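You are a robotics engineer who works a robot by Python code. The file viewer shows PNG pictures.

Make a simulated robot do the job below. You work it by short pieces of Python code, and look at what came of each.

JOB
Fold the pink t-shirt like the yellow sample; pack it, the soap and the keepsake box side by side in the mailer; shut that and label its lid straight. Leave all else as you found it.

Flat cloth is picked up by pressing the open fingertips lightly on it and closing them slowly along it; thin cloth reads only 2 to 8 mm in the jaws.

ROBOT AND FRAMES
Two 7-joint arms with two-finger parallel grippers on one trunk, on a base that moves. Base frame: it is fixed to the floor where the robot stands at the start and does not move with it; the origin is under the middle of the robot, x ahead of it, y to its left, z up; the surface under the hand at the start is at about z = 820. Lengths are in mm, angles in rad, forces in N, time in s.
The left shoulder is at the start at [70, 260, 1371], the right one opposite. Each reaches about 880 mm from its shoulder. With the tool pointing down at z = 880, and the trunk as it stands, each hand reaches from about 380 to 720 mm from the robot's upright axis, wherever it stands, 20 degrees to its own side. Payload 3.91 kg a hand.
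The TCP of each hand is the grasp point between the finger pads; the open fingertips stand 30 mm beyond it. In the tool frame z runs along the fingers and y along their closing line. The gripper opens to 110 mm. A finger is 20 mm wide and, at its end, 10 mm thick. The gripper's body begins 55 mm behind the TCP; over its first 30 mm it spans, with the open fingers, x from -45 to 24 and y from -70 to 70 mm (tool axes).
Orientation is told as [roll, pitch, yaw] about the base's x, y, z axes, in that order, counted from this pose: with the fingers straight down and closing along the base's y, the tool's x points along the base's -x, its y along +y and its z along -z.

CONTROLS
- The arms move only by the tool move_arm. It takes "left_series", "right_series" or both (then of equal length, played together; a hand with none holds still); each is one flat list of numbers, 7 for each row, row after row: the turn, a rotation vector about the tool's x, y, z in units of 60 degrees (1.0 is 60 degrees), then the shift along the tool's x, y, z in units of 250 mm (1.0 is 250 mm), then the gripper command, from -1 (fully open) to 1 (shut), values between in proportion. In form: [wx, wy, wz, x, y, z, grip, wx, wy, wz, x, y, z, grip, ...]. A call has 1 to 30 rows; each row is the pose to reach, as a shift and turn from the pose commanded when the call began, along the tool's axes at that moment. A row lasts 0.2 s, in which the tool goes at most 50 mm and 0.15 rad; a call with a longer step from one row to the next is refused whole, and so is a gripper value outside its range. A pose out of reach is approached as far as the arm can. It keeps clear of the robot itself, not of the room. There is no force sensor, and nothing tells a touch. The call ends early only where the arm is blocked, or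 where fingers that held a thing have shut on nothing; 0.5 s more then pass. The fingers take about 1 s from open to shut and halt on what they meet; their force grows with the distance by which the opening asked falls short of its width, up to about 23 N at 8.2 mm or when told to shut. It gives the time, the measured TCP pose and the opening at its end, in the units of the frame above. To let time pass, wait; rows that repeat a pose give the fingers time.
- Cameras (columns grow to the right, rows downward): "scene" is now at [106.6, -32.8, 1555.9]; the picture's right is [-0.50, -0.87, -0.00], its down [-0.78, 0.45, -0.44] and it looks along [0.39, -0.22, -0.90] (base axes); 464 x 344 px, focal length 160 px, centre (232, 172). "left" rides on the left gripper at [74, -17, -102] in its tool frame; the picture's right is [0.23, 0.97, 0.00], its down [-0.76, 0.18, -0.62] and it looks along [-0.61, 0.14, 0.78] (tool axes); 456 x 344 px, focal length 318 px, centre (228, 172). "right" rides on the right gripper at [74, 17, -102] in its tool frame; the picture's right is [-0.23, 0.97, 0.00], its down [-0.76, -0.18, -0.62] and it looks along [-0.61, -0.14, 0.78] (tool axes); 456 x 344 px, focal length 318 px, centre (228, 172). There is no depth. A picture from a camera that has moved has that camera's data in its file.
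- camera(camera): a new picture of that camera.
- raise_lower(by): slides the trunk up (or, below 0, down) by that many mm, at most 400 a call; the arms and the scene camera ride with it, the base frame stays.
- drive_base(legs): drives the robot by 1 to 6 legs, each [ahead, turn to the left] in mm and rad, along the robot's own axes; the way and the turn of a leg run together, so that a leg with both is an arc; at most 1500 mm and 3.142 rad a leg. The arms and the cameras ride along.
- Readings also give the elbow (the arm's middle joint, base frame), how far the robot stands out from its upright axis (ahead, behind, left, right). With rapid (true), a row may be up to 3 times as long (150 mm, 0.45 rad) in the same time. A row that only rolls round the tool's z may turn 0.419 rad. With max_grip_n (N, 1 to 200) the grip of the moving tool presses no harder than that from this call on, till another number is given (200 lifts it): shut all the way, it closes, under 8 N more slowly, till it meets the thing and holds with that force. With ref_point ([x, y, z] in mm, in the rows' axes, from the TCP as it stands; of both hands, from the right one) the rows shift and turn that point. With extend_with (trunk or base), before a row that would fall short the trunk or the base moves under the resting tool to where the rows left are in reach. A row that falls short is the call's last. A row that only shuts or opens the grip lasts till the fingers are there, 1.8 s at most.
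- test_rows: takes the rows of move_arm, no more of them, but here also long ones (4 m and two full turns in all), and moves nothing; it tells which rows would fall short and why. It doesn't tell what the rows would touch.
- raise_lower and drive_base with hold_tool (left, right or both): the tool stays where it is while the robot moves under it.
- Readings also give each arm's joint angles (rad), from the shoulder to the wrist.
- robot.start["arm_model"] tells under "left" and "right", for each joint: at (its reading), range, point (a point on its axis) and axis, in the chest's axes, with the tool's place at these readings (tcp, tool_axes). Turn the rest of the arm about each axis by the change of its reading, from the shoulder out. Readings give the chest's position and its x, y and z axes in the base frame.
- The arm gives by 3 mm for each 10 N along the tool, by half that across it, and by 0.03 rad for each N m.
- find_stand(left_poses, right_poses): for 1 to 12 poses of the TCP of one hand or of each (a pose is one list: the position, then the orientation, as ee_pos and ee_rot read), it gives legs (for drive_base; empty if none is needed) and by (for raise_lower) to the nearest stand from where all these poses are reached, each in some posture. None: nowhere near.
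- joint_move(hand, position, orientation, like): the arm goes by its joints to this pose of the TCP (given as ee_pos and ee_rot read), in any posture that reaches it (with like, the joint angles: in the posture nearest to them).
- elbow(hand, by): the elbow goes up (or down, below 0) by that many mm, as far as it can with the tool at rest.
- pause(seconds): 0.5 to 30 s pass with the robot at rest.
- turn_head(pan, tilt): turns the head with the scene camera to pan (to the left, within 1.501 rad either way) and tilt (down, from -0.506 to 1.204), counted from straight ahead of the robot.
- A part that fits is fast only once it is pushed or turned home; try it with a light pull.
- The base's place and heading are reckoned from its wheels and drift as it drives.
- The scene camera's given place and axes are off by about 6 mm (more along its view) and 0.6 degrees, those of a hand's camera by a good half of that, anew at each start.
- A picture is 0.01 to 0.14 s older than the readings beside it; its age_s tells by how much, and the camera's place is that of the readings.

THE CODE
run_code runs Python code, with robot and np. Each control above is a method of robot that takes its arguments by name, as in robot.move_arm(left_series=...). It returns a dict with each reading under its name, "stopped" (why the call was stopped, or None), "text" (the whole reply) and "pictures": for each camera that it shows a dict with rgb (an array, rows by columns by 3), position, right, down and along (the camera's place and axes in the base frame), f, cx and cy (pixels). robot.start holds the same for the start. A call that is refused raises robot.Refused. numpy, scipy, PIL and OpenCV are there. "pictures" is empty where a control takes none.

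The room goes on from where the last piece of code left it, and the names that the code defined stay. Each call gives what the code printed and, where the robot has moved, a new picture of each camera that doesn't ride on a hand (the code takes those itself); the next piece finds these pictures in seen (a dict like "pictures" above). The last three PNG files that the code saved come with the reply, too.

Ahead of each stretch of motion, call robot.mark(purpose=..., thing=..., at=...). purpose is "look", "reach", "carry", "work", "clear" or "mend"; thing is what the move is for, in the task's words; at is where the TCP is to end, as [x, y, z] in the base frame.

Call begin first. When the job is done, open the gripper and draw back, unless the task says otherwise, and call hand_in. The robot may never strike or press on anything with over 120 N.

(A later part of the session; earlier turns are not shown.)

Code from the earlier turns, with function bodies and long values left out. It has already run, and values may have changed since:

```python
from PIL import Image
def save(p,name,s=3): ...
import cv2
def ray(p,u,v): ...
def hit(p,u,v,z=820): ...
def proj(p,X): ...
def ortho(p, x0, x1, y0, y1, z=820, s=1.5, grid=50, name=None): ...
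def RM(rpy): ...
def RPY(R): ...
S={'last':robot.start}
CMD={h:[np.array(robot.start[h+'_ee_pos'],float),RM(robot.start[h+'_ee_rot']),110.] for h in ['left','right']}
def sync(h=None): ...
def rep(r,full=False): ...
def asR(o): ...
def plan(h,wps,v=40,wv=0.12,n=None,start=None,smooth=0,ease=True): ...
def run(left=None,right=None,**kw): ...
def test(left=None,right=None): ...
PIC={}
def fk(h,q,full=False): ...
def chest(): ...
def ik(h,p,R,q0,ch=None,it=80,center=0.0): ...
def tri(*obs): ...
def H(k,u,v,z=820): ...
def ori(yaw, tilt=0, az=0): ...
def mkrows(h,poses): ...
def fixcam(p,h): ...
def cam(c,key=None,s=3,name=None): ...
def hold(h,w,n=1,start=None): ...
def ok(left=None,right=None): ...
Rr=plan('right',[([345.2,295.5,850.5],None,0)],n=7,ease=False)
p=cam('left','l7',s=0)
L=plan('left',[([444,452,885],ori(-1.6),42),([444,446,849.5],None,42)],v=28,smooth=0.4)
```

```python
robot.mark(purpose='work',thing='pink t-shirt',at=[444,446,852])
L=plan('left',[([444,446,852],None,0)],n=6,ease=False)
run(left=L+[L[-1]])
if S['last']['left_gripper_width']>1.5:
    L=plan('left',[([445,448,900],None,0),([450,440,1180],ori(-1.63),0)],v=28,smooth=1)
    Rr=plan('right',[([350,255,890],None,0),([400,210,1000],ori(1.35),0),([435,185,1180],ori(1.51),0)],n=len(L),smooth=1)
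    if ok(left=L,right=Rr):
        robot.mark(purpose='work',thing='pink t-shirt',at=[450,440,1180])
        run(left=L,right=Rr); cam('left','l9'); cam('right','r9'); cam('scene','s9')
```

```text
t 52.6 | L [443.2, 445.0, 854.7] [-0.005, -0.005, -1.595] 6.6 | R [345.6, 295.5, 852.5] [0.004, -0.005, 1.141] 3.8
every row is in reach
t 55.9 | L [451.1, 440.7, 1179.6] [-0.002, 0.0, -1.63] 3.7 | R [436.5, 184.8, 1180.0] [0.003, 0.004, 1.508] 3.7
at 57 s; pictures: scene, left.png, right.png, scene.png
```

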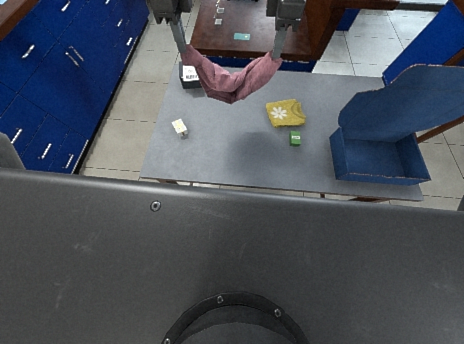

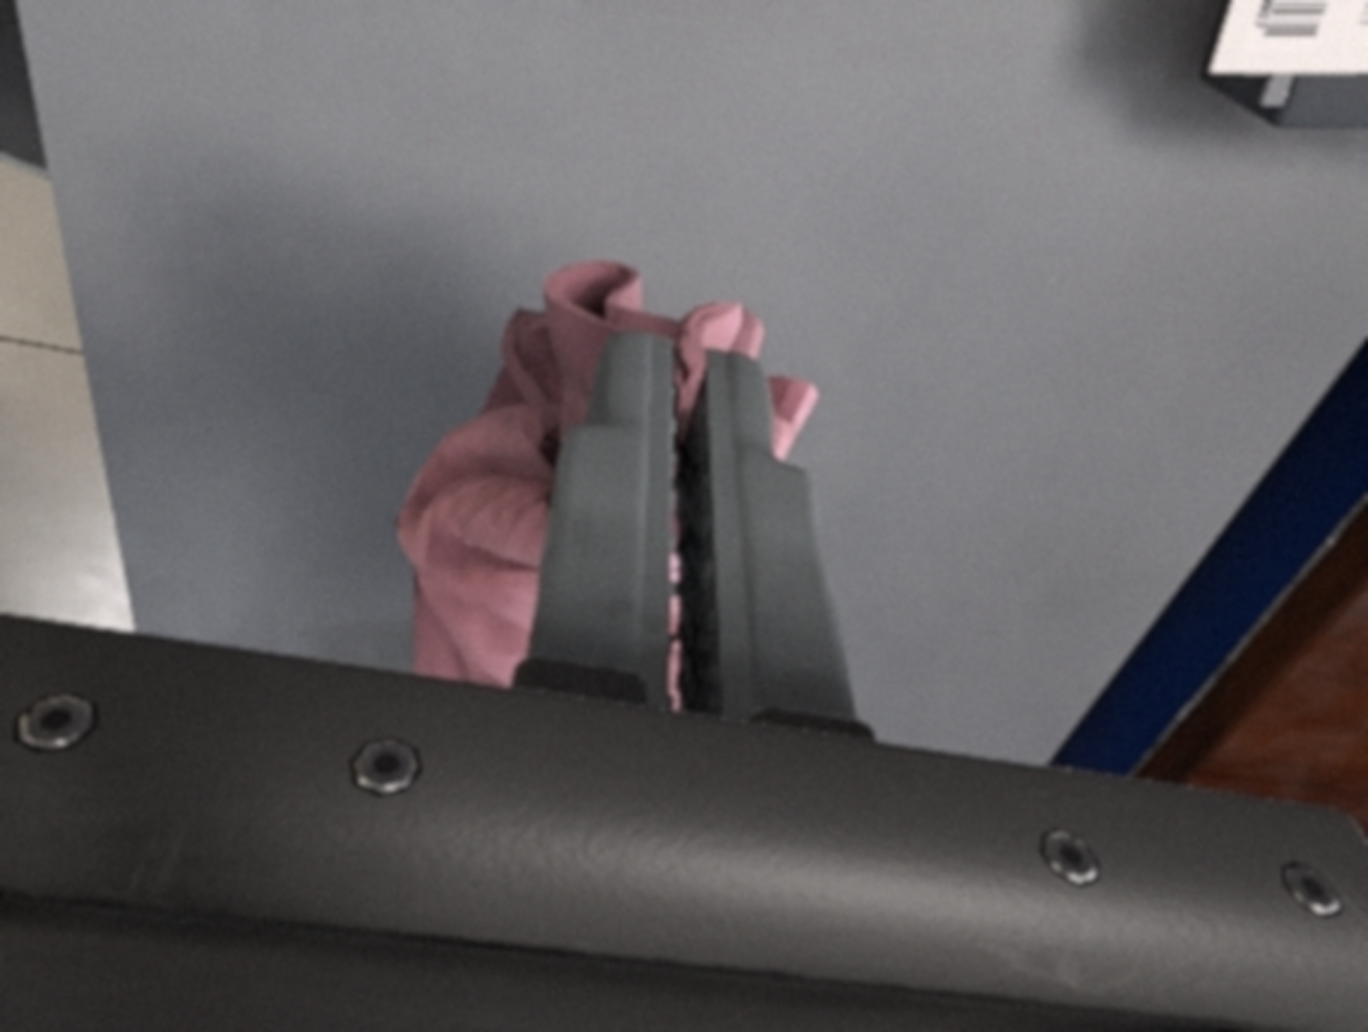

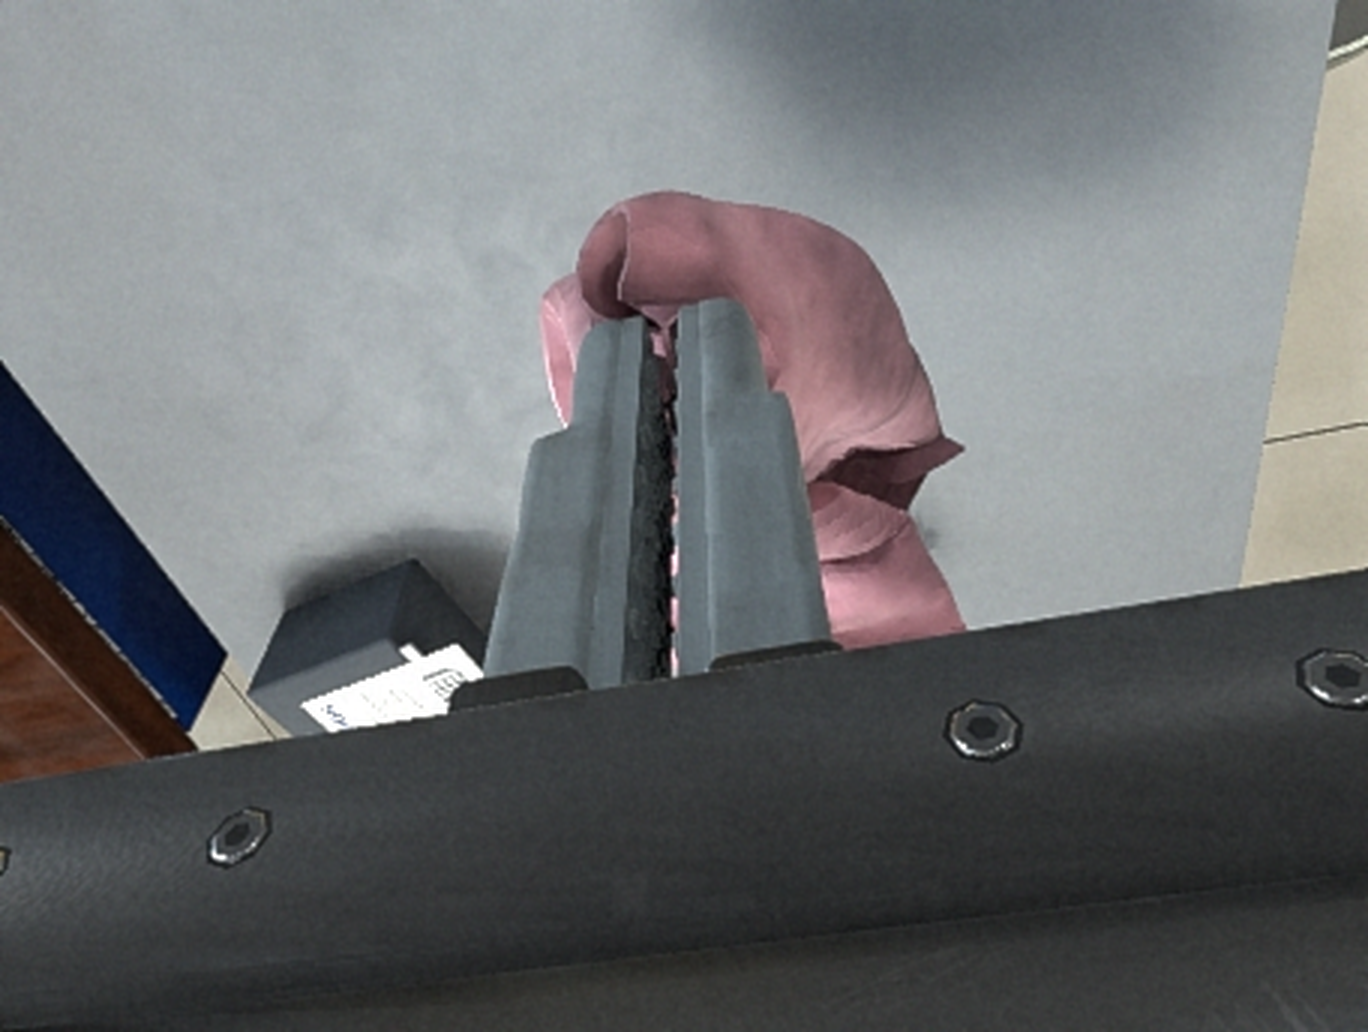

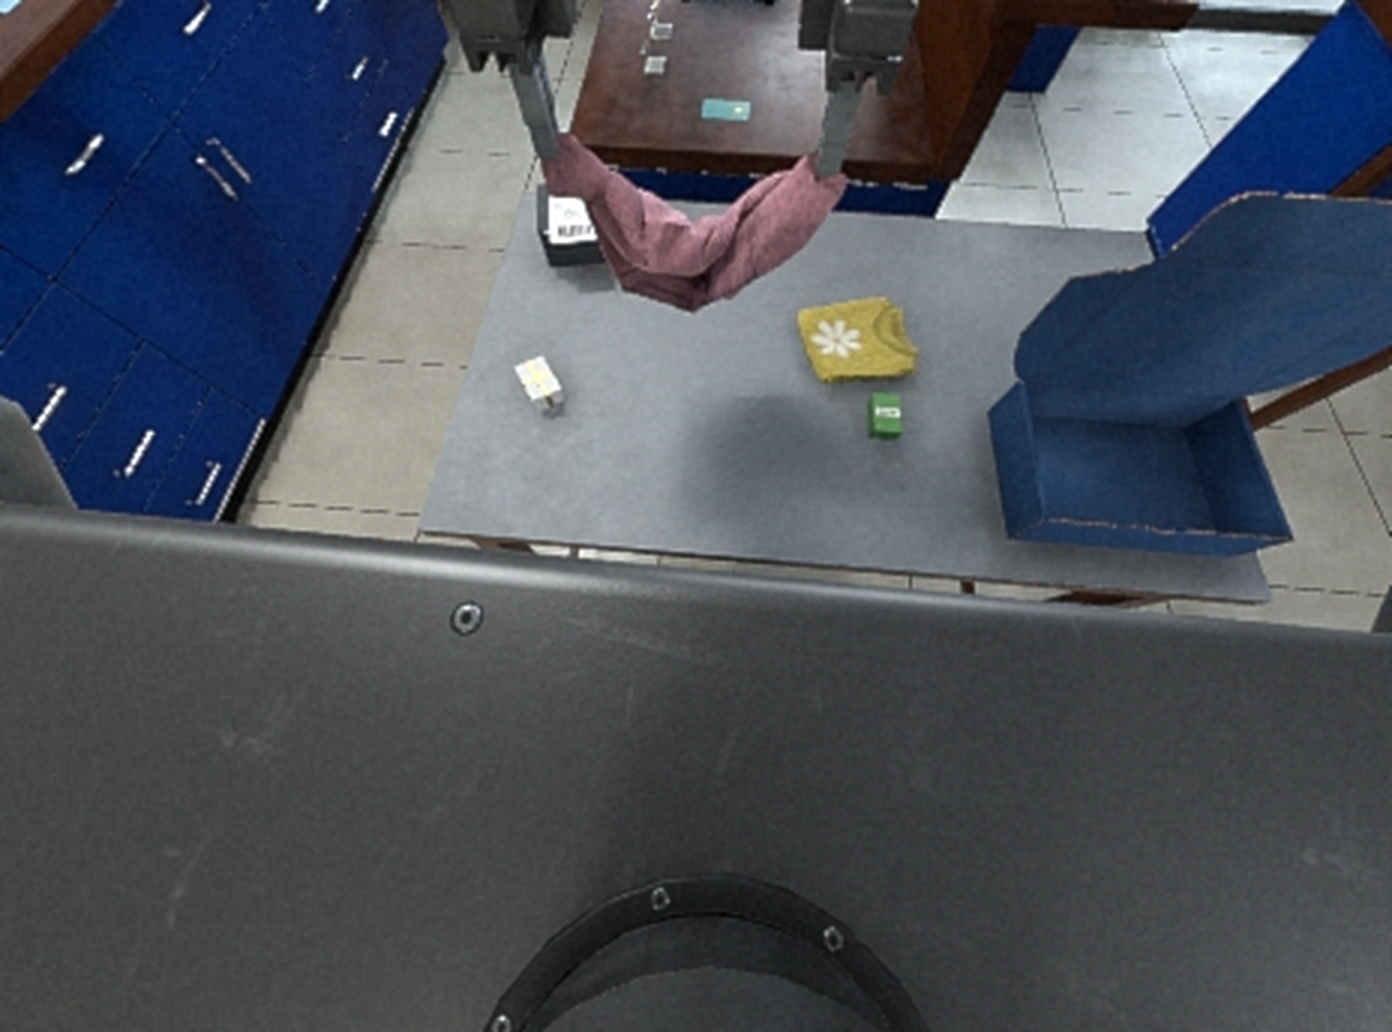

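```python
def crop(k,u0,v0,u1,v1,s=8,g=0.8,name='o.png'):
    a=PIC[k]['rgb'][v0//3:v1//3,u0//3:u1//3]; a=(255*(a/255.)**g).astype(np.uint8)
    Image.fromarray(a).resize((a.shape[1]*s,a.shape[0]*s),Image.LANCZOS).save(name)
def front(p,x,y0,y1,z0,z1,s=2.5,name='o2.png',g=0.8):
    ys=np.arange(y1,y0,-1/s); zs=np.arange(z1,z0,-1/s); Y,Z=np.meshgrid(ys,zs)
    uv=proj(p,np.stack([np.full_like(Y,x)+0.06*(Y-310),Y,Z],-1)).astype(np.float32)
    im=cv2.remap(p['rgb'],uv[...,0],uv[...,1],cv2.INTER_CUBIC); im=(255*(im/255.)**g).astype(np.uint8)
    for z in range(int(np.ceil(z0/50)*50),z1,50): r=int((z1-z)*s); cv2.line(im,(0,r),(25,r),(255,255,0),1); cv2.putText(im,str(z),(2,r-2),0,0.4,(255,255,0),1)
    for y in range(int(np.ceil(y0/50)*50),y1,50): c=int((y1-y)*s); cv2.line(im,(c,0),(c,25),(255,255,0),1); cv2.putText(im,str(y),(c+2,12),0,0.4,(255,255,0),1)
    Image.fromarray(im).save(name)
crop('s9',510,100,880,340,s=10); front(PIC['s9'],443,100,520,820,1220)
```

```text
at 57 s; pictures: o.png, o2.png
```

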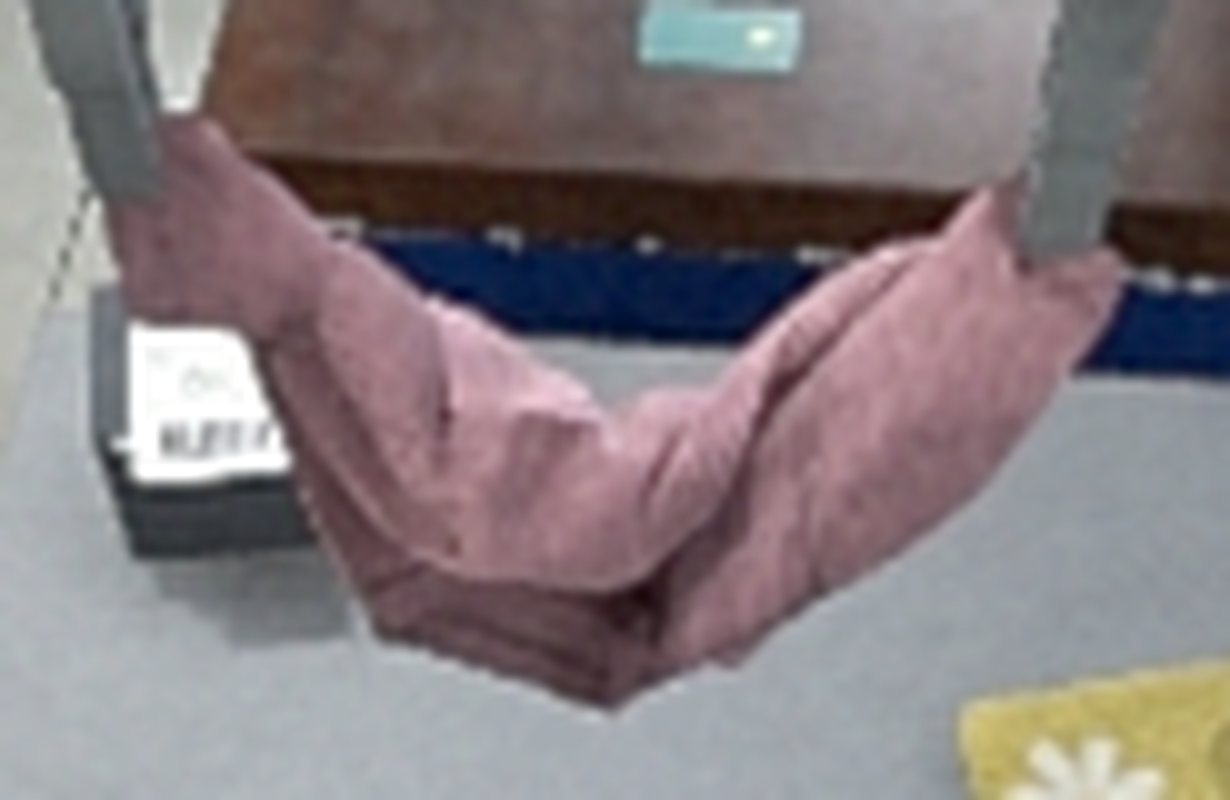

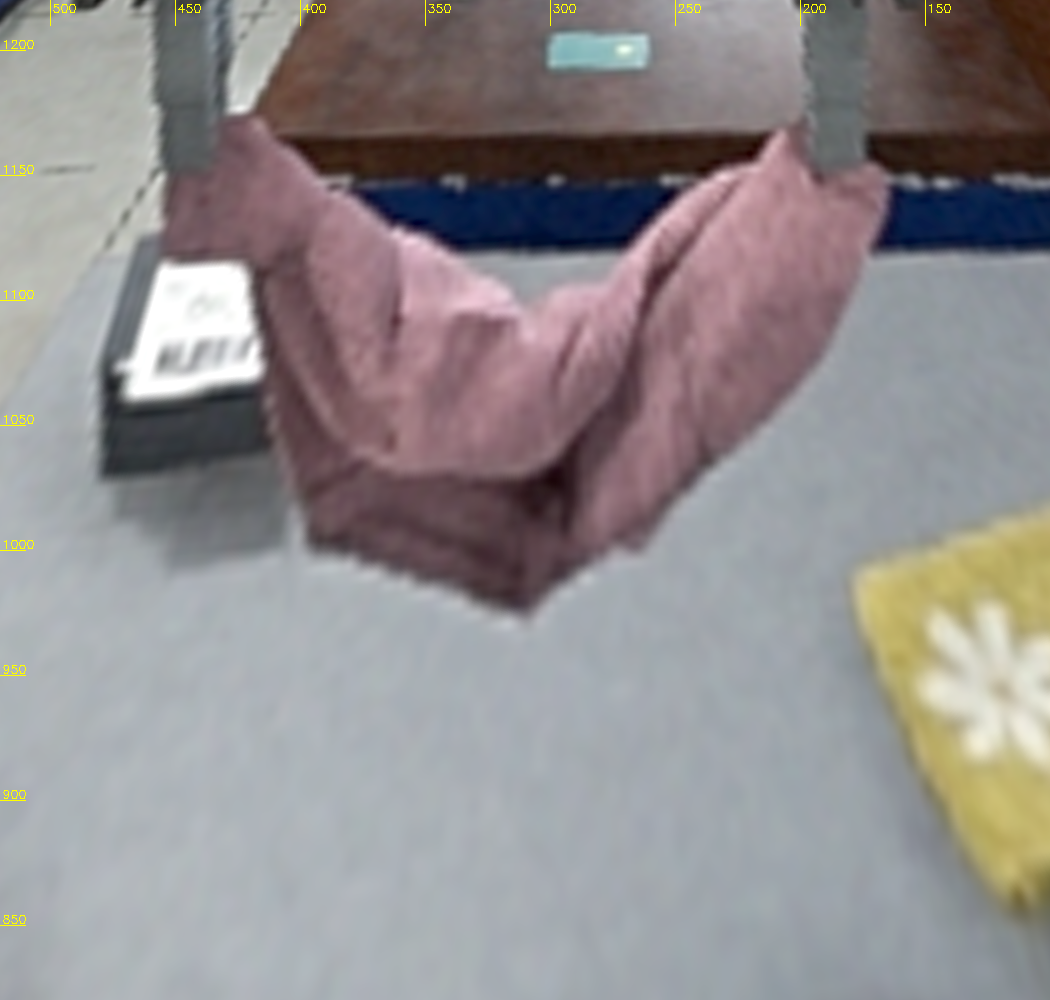

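```python
L=plan('left',[([452,470,1180],None,0)],n=4); Rr=plan('right',[([433,155,1180],None,0)],n=4)
robot.mark(purpose='work',thing='pink t-shirt',at=[452,470,1180])
run(left=L,right=Rr); cam('left','l10',s=2); cam('right','r10',s=2); cam('scene','s10',s=0)
front(PIC['s10'],443,100,520,820,1220)
```

```text
t 58.0 | L [452.4, 469.8, 1179.5] [0.0, 0.0, -1.63] 3.7 | R [434.3, 154.5, 1179.6] [0.002, 0.002, 1.508] 3.7
at 59 s; pictures: scene, left.png, right.png, o2.png
```

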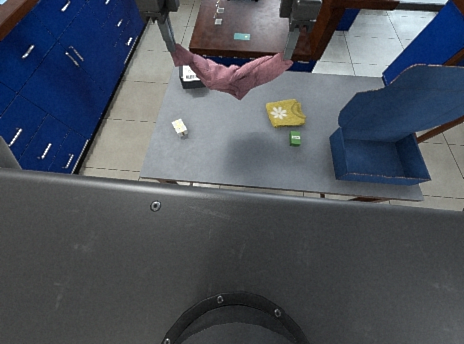

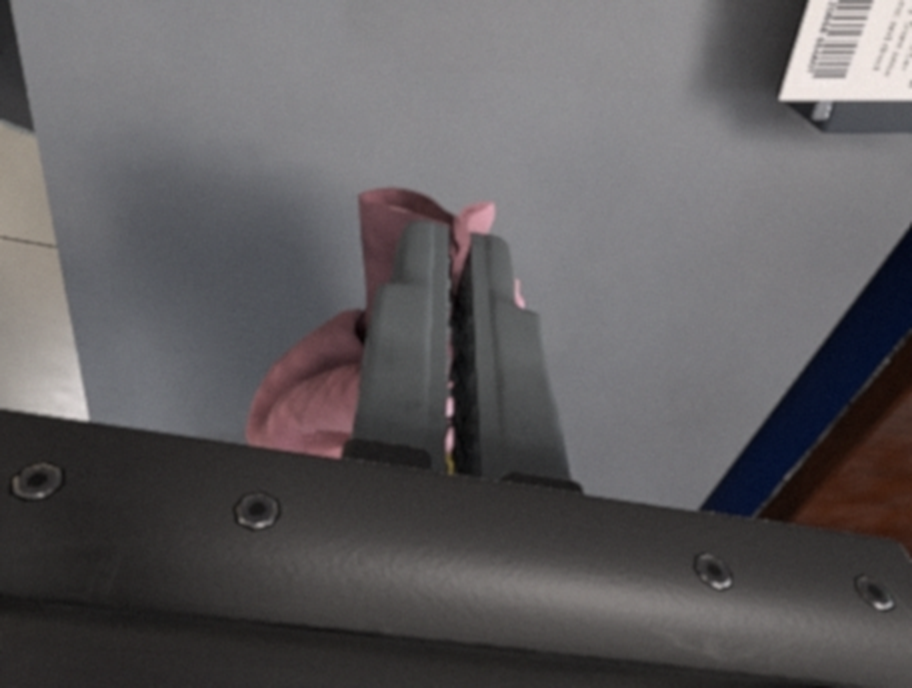

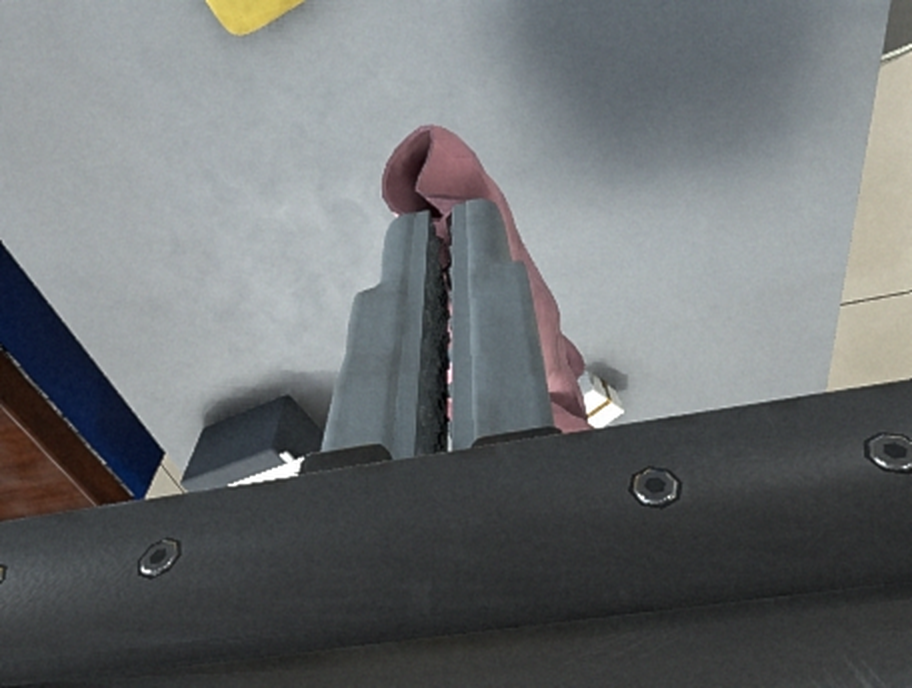

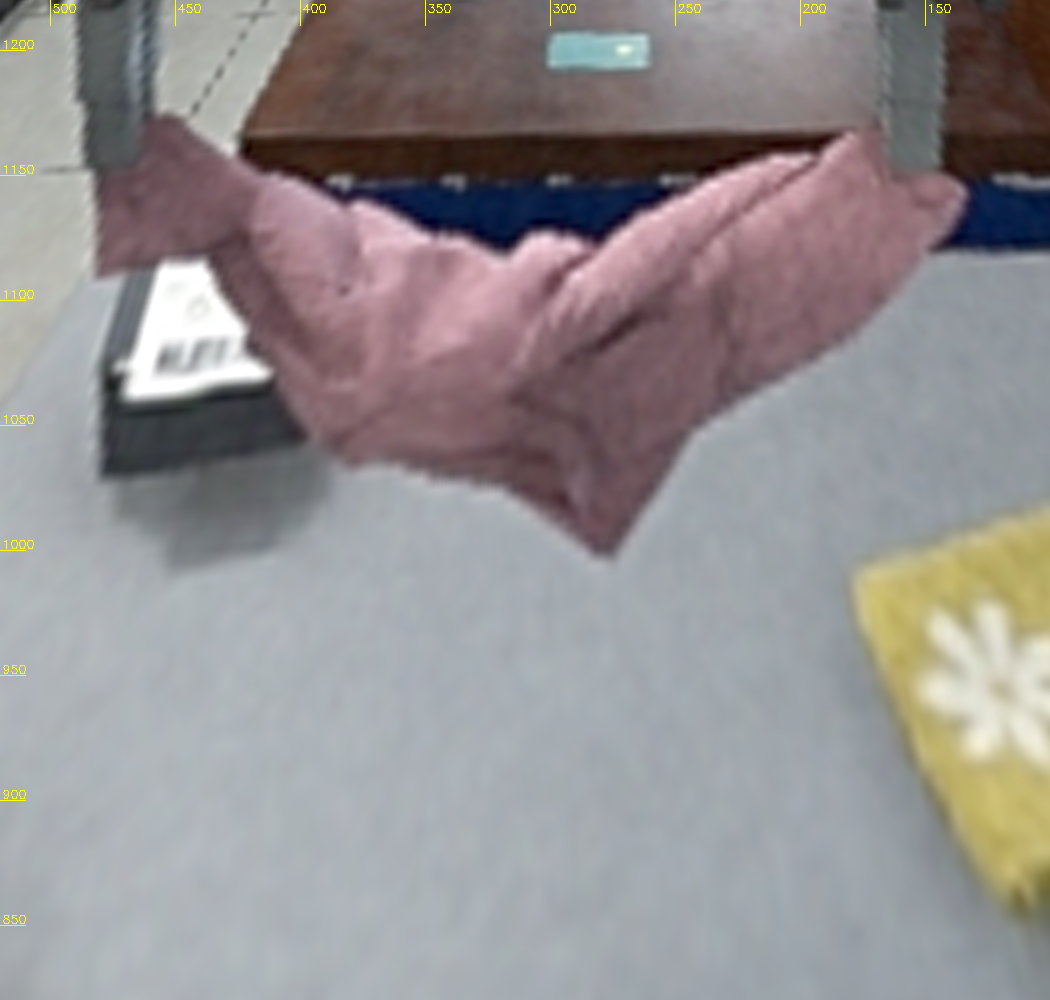

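```python
def offs(h,ds):
    p,R,w=CMD[h]; return [(p+np.array(d,float),R,w) for d in ds]
ds=[(-35,0,22),(-70,0,45),(-70,0,45),(40,0,-40),(40,0,-40),(-70,0,45),(-70,0,45),(40,0,-40),(40,0,-40),(-20,0,0),(-60,0,20)]
L=offs('left',ds); Rr=offs('right',ds)
if ok(left=L,right=Rr):
    robot.mark(purpose='work',thing='pink t-shirt',at=[392,470,1200])
    run(left=L,right=Rr,rapid=True); cam('left','l11',s=2); cam('right','r11',s=2); cam('scene','s11',s=0)
    front(PIC['s11'],383,100,520,820,1220)
```

```text
every row is in reach
t 63.0 | L [391.3, 469.6, 1199.7] [0.0, 0.0, -1.63] 3.7 | R [372.3, 155.0, 1200.4] [0.003, 0.004, 1.508] 3.7
at 64 s; pictures: scene, left.png, right.png, o2.png
```

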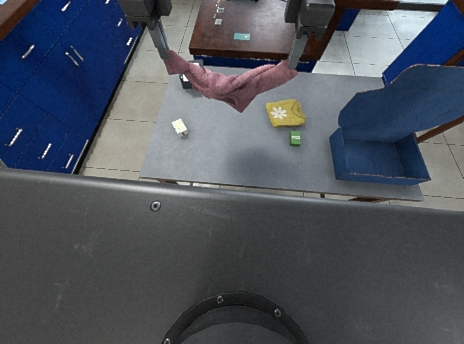

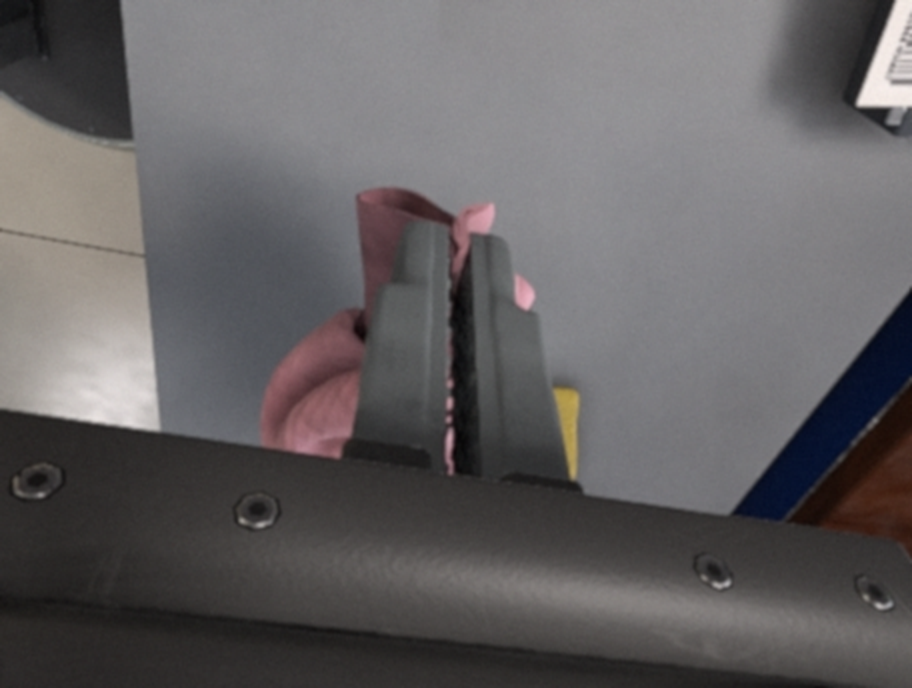

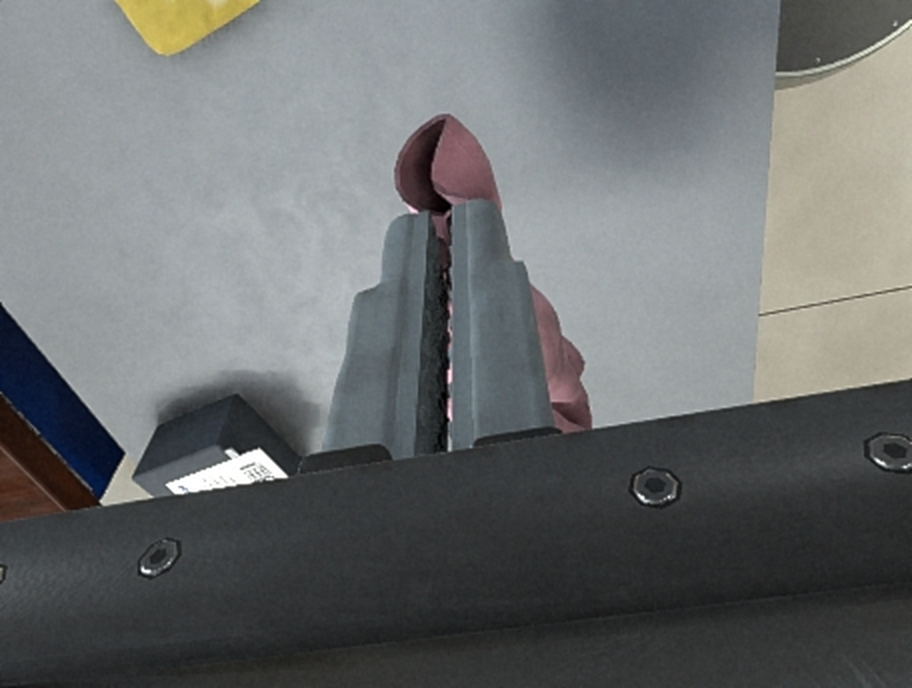

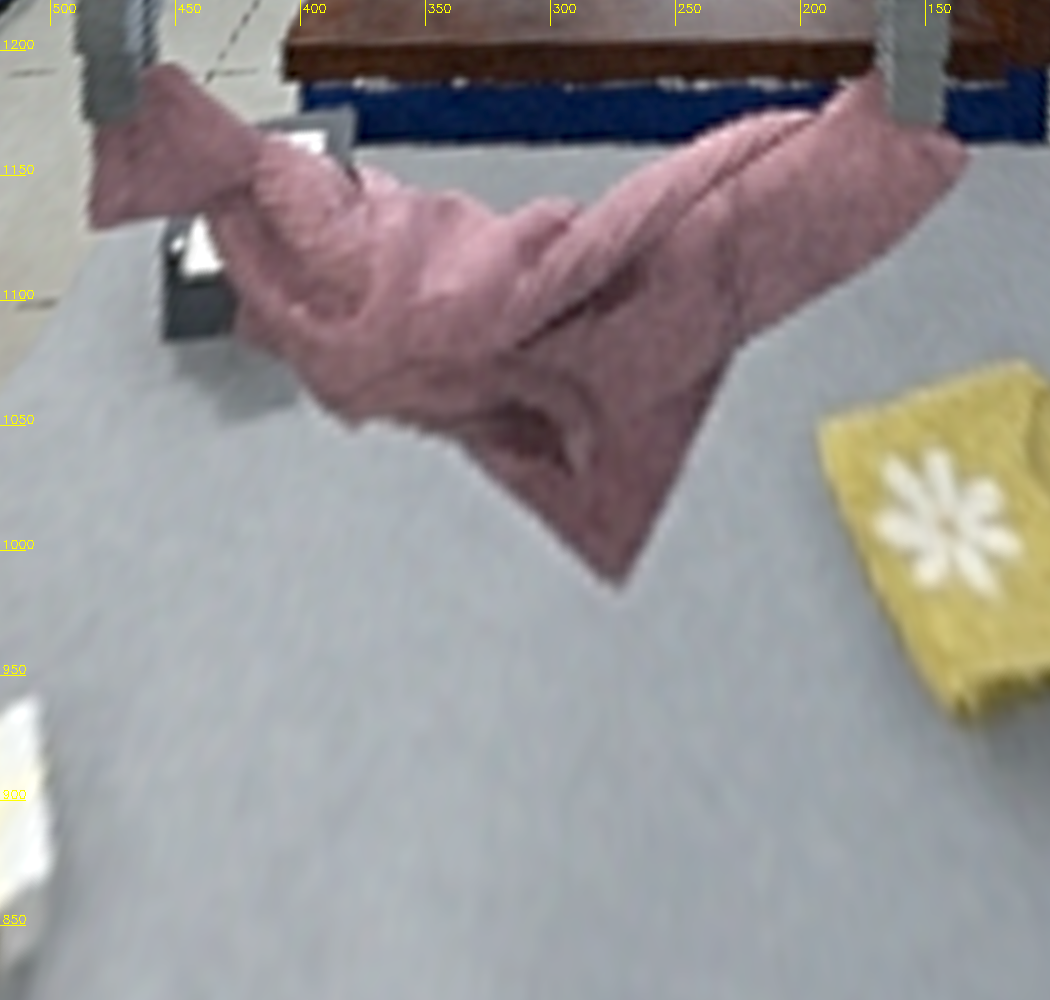

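```python
ds=[(20,20,10),(50,30,45),(50,30,45),(-30,30,-75),(-30,30,-75),(50,30,45),(50,30,45),(-30,30,-75),(-30,30,-75),(50,30,45),(50,30,45),(-30,30,-75),(-30,30,-75),(0,10,0)]
L=offs('left',[(a,-b,c) for a,b,c in ds]); Rr=offs('right',ds)
if ok(left=L,right=Rr):
    robot.mark(purpose='work',thing='pink t-shirt',at=[392,460,1200])
    run(left=L,right=Rr,rapid=True); cam('left','l12',s=2); cam('right','r12',s=2); cam('scene','s12',s=0)
    front(PIC['s12'],383,100,520,820,1220)
```

```text
every row is in reach
t 68.7 | L [389.0, 458.9, 1201.4] [0.002, 0.0, -1.63] 3.7 | R [369.9, 164.3, 1201.5] [0.0, 0.0, 1.508] 3.6
at 70 s; pictures: scene, left.png, right.png, o2.png
```

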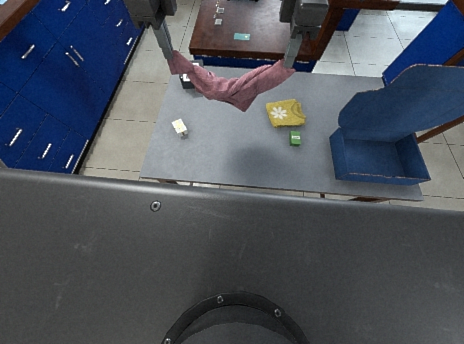

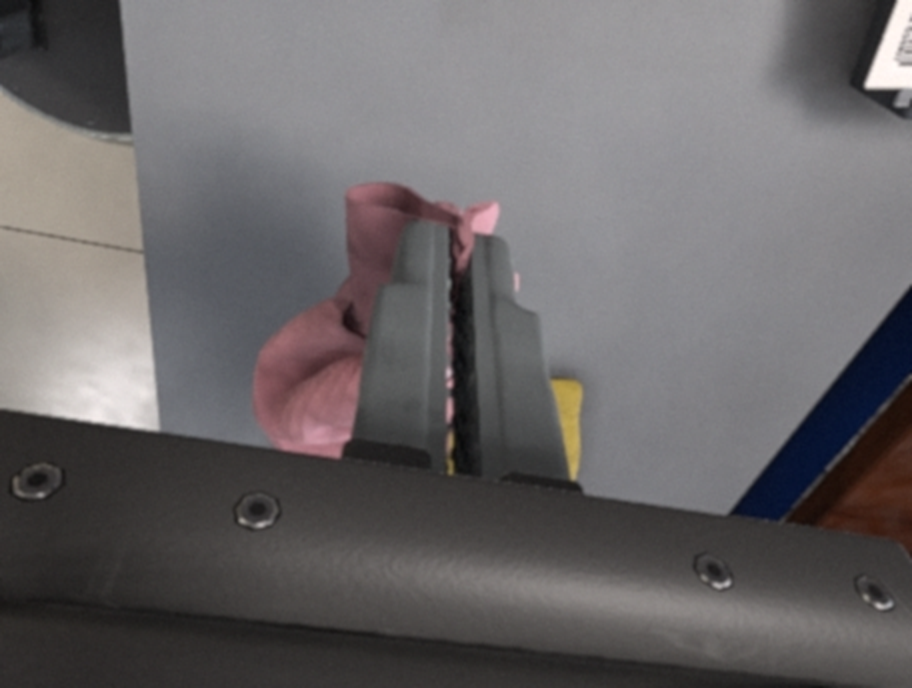

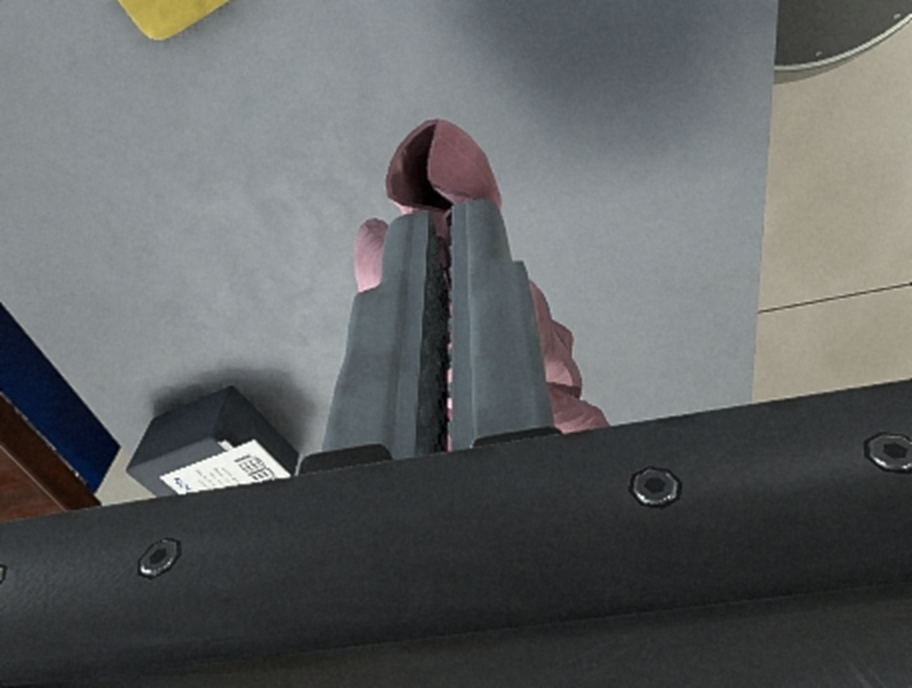

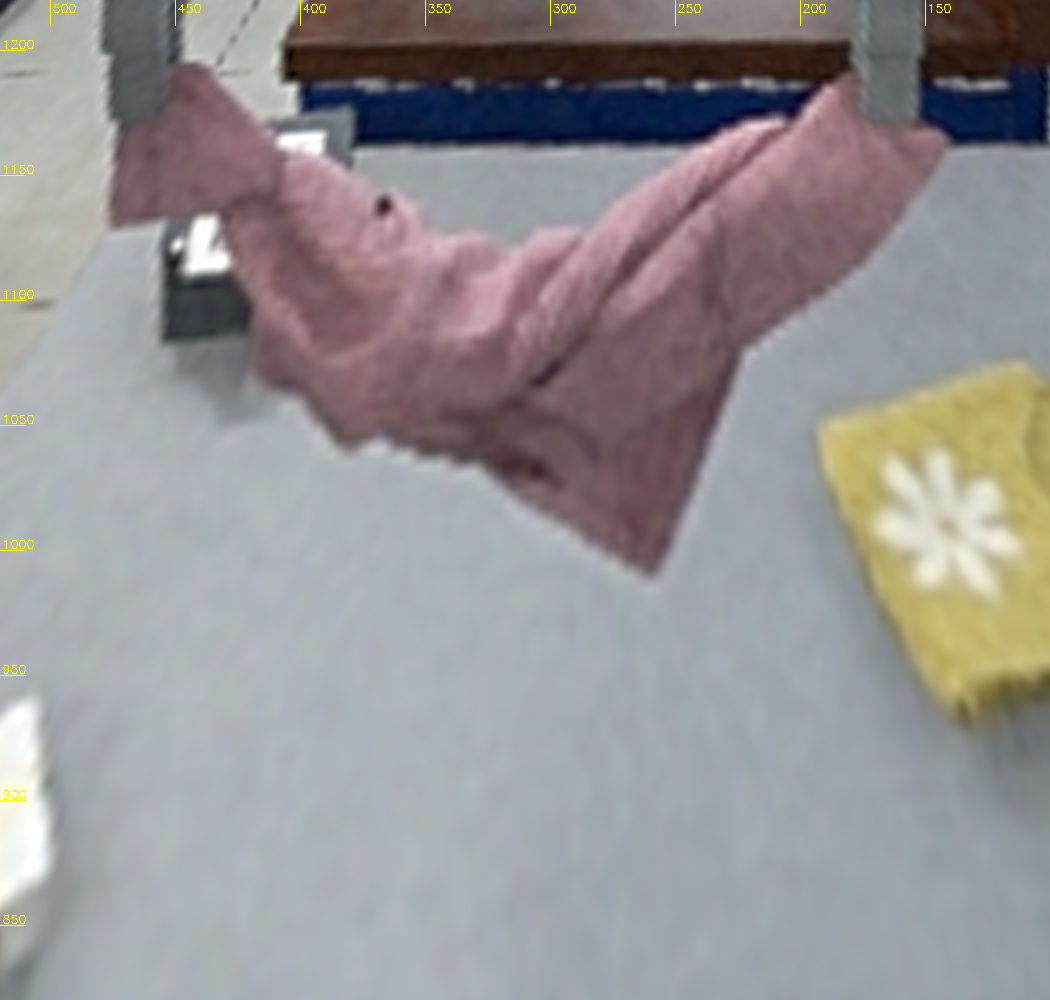

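```python
L=plan('left',[([370,340,1290],None,0)],n=8); Rr=plan('right',[([350,140,1120],None,0),([350,190,1050],None,0)],n=8,smooth=1)
if ok(left=L,right=Rr):
    robot.mark(purpose='work',thing='pink t-shirt',at=[370,340,1290])
    run(left=L,right=Rr)
    robot.mark(purpose='clear',thing='pink t-shirt',at=[350,120,1050])
    run(right=hold('right',45)+plan('right',[([350,120,1050],None,45)],start=(CMD['right'][0],CMD['right'][1],45)))
    cam('right','r13',s=2); cam('scene','s13',s=0)
    front(PIC['s13'],370,100,520,820,1320,s=2)
```

```text
every row is in reach
t 74.5 | L [371.0, 339.4, 1289.5] [0.0, 0.0, -1.63] 3.7 | R [351.1, 189.2, 1050.4] [0.004, 0.002, 1.508] 3.6
t 76.3 | L [371.0, 340.8, 1289.4] [0.0, 0.0, -1.63] 3.7 | R [351.1, 120.1, 1049.9] [0.002, -0.002, 1.508] 44.9
at 77 s; pictures: scene, right.png, o2.png
```

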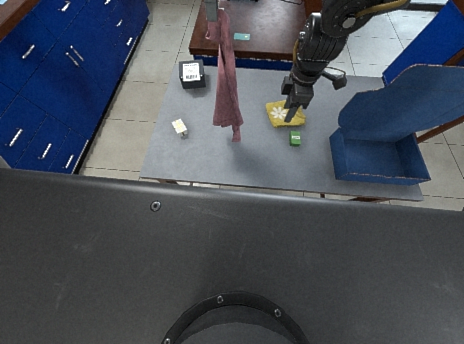

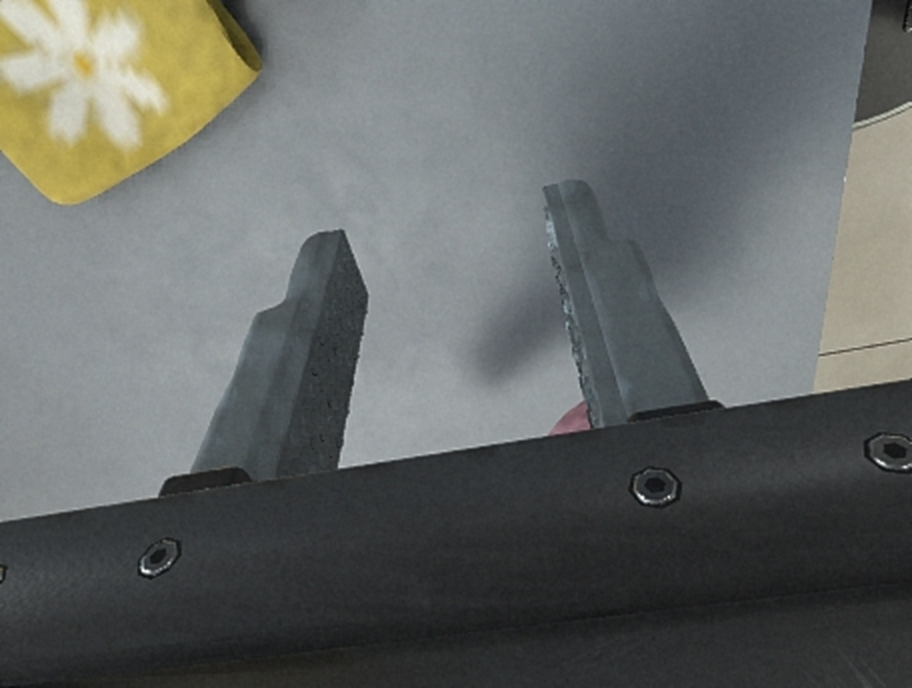

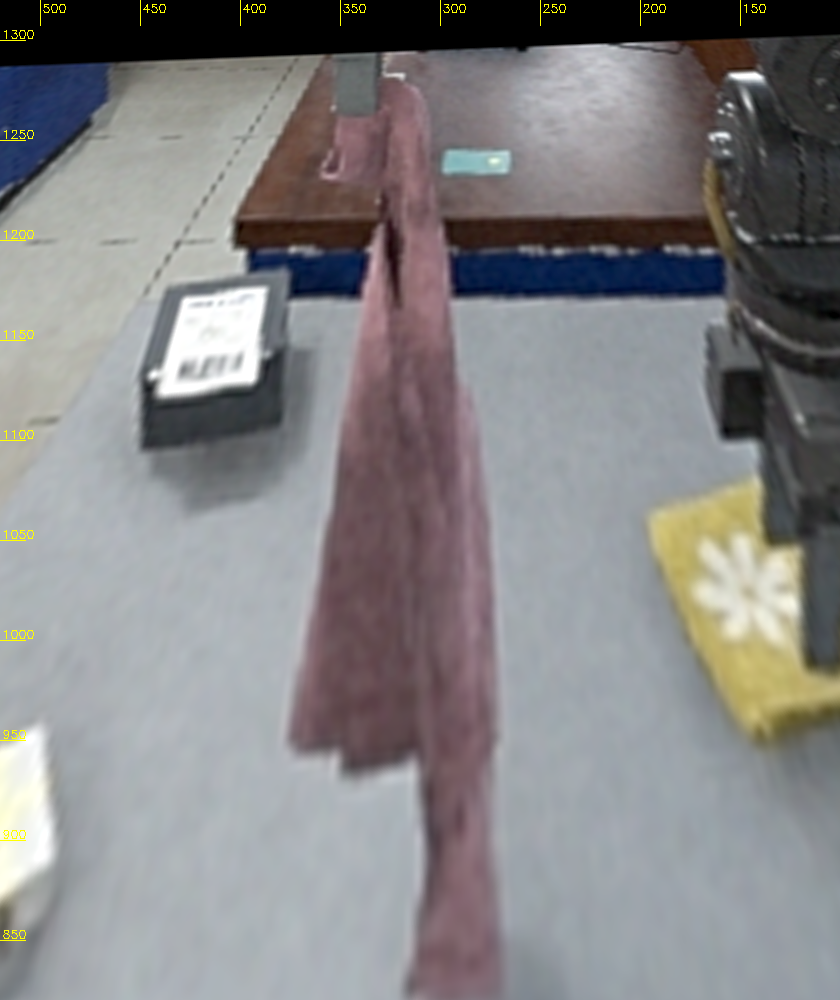

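```python
crop('s13',570,0,810,450,s=7,g=0.65,name='o2.png')
Rr=plan('right',[([350,130,1020],ori(1.51,0.95,1.51),60)],wv=0.14)
if ok(right=Rr):
    robot.mark(purpose='reach',thing='pink t-shirt',at=[350,130,1020])
    run(right=Rr); p=cam('right','r14',s=0)
    Image.fromarray((255*(p['rgb'][::-1,::-1]/255.)**0.8).astype(np.uint8)).resize((1368,1032),Image.LANCZOS).save('o.png')
```

```text
every row is in reach
t 81.9 | L [370.8, 339.3, 1289.6] [0.0, 0.0, -1.63] 3.7 | R [350.8, 129.1, 1020.3] [-0.002, -0.953, 1.515] 59.4
at 82 s; pictures: scene, o2.png, o.png
```

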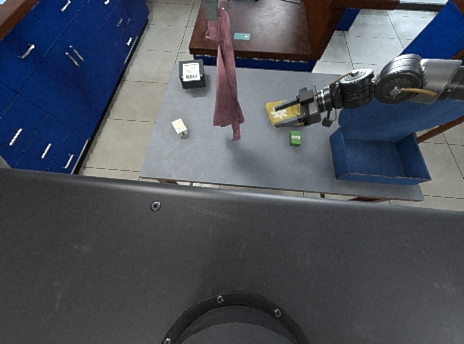

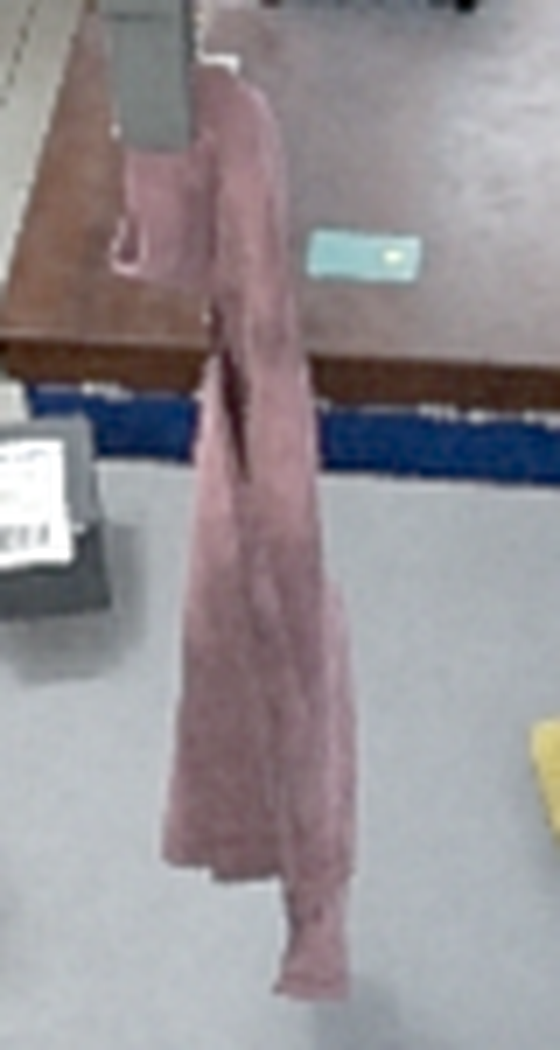

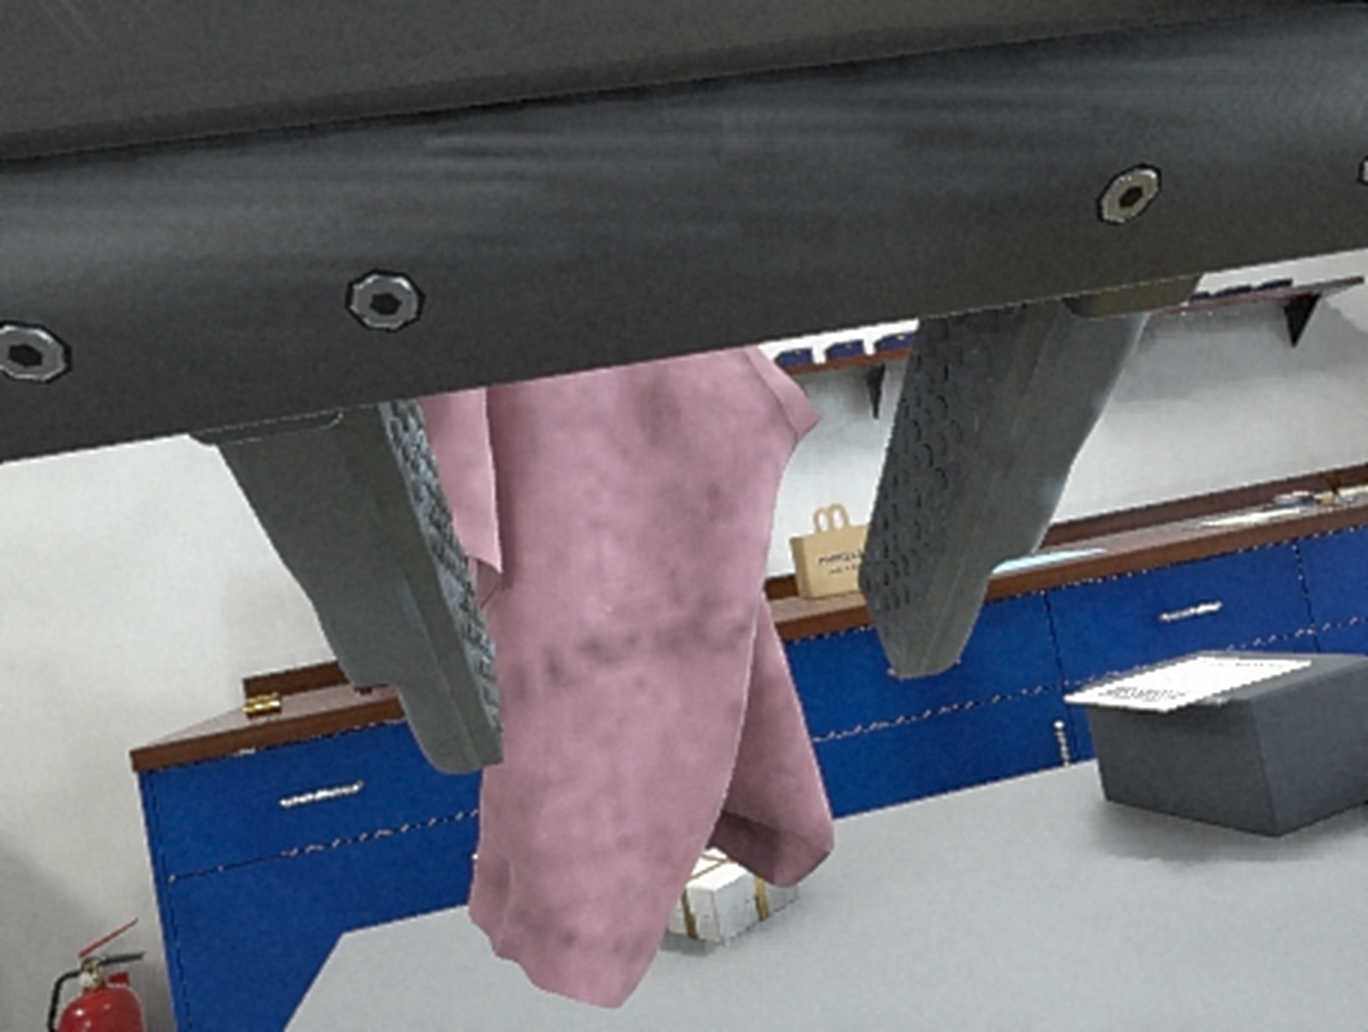

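```python
print(tri(('r14',1368-622,1032-1005),('s13',712,425)))
L=plan('left',[([370,350,1335],ori(3.08),0)],wv=0.13)
if ok(left=L):
    robot.mark(purpose='work',thing='pink t-shirt',at=[370,350,1335])
    run(left=L); robot.pause(seconds=1.0)
    def camf(c,k,name='o.png',g=0.8):
        p=cam(c,k,s=0)
        Image.fromarray((255*(p['rgb'][::-1,::-1]/255.)**g).astype(np.uint8)).resize((1368,1032),Image.LANCZOS).save(name); return p
    camf('right','r15'); cam('scene','s15',s=0); front(PIC['s15'],370,100,520,820,1320,s=2)
```

```text
(array([332.5, 281.4, 895.8]), [6.0, 6.0])
every row is in reach
t 85.4 | L [371.5, 349.7, 1334.3] [0.0, -0.004, 3.08] 3.7 | R [351.3, 129.2, 1019.9] [0.0, -0.951, 1.513] 59.4
at 88 s; pictures: scene, o.png, o2.png
```

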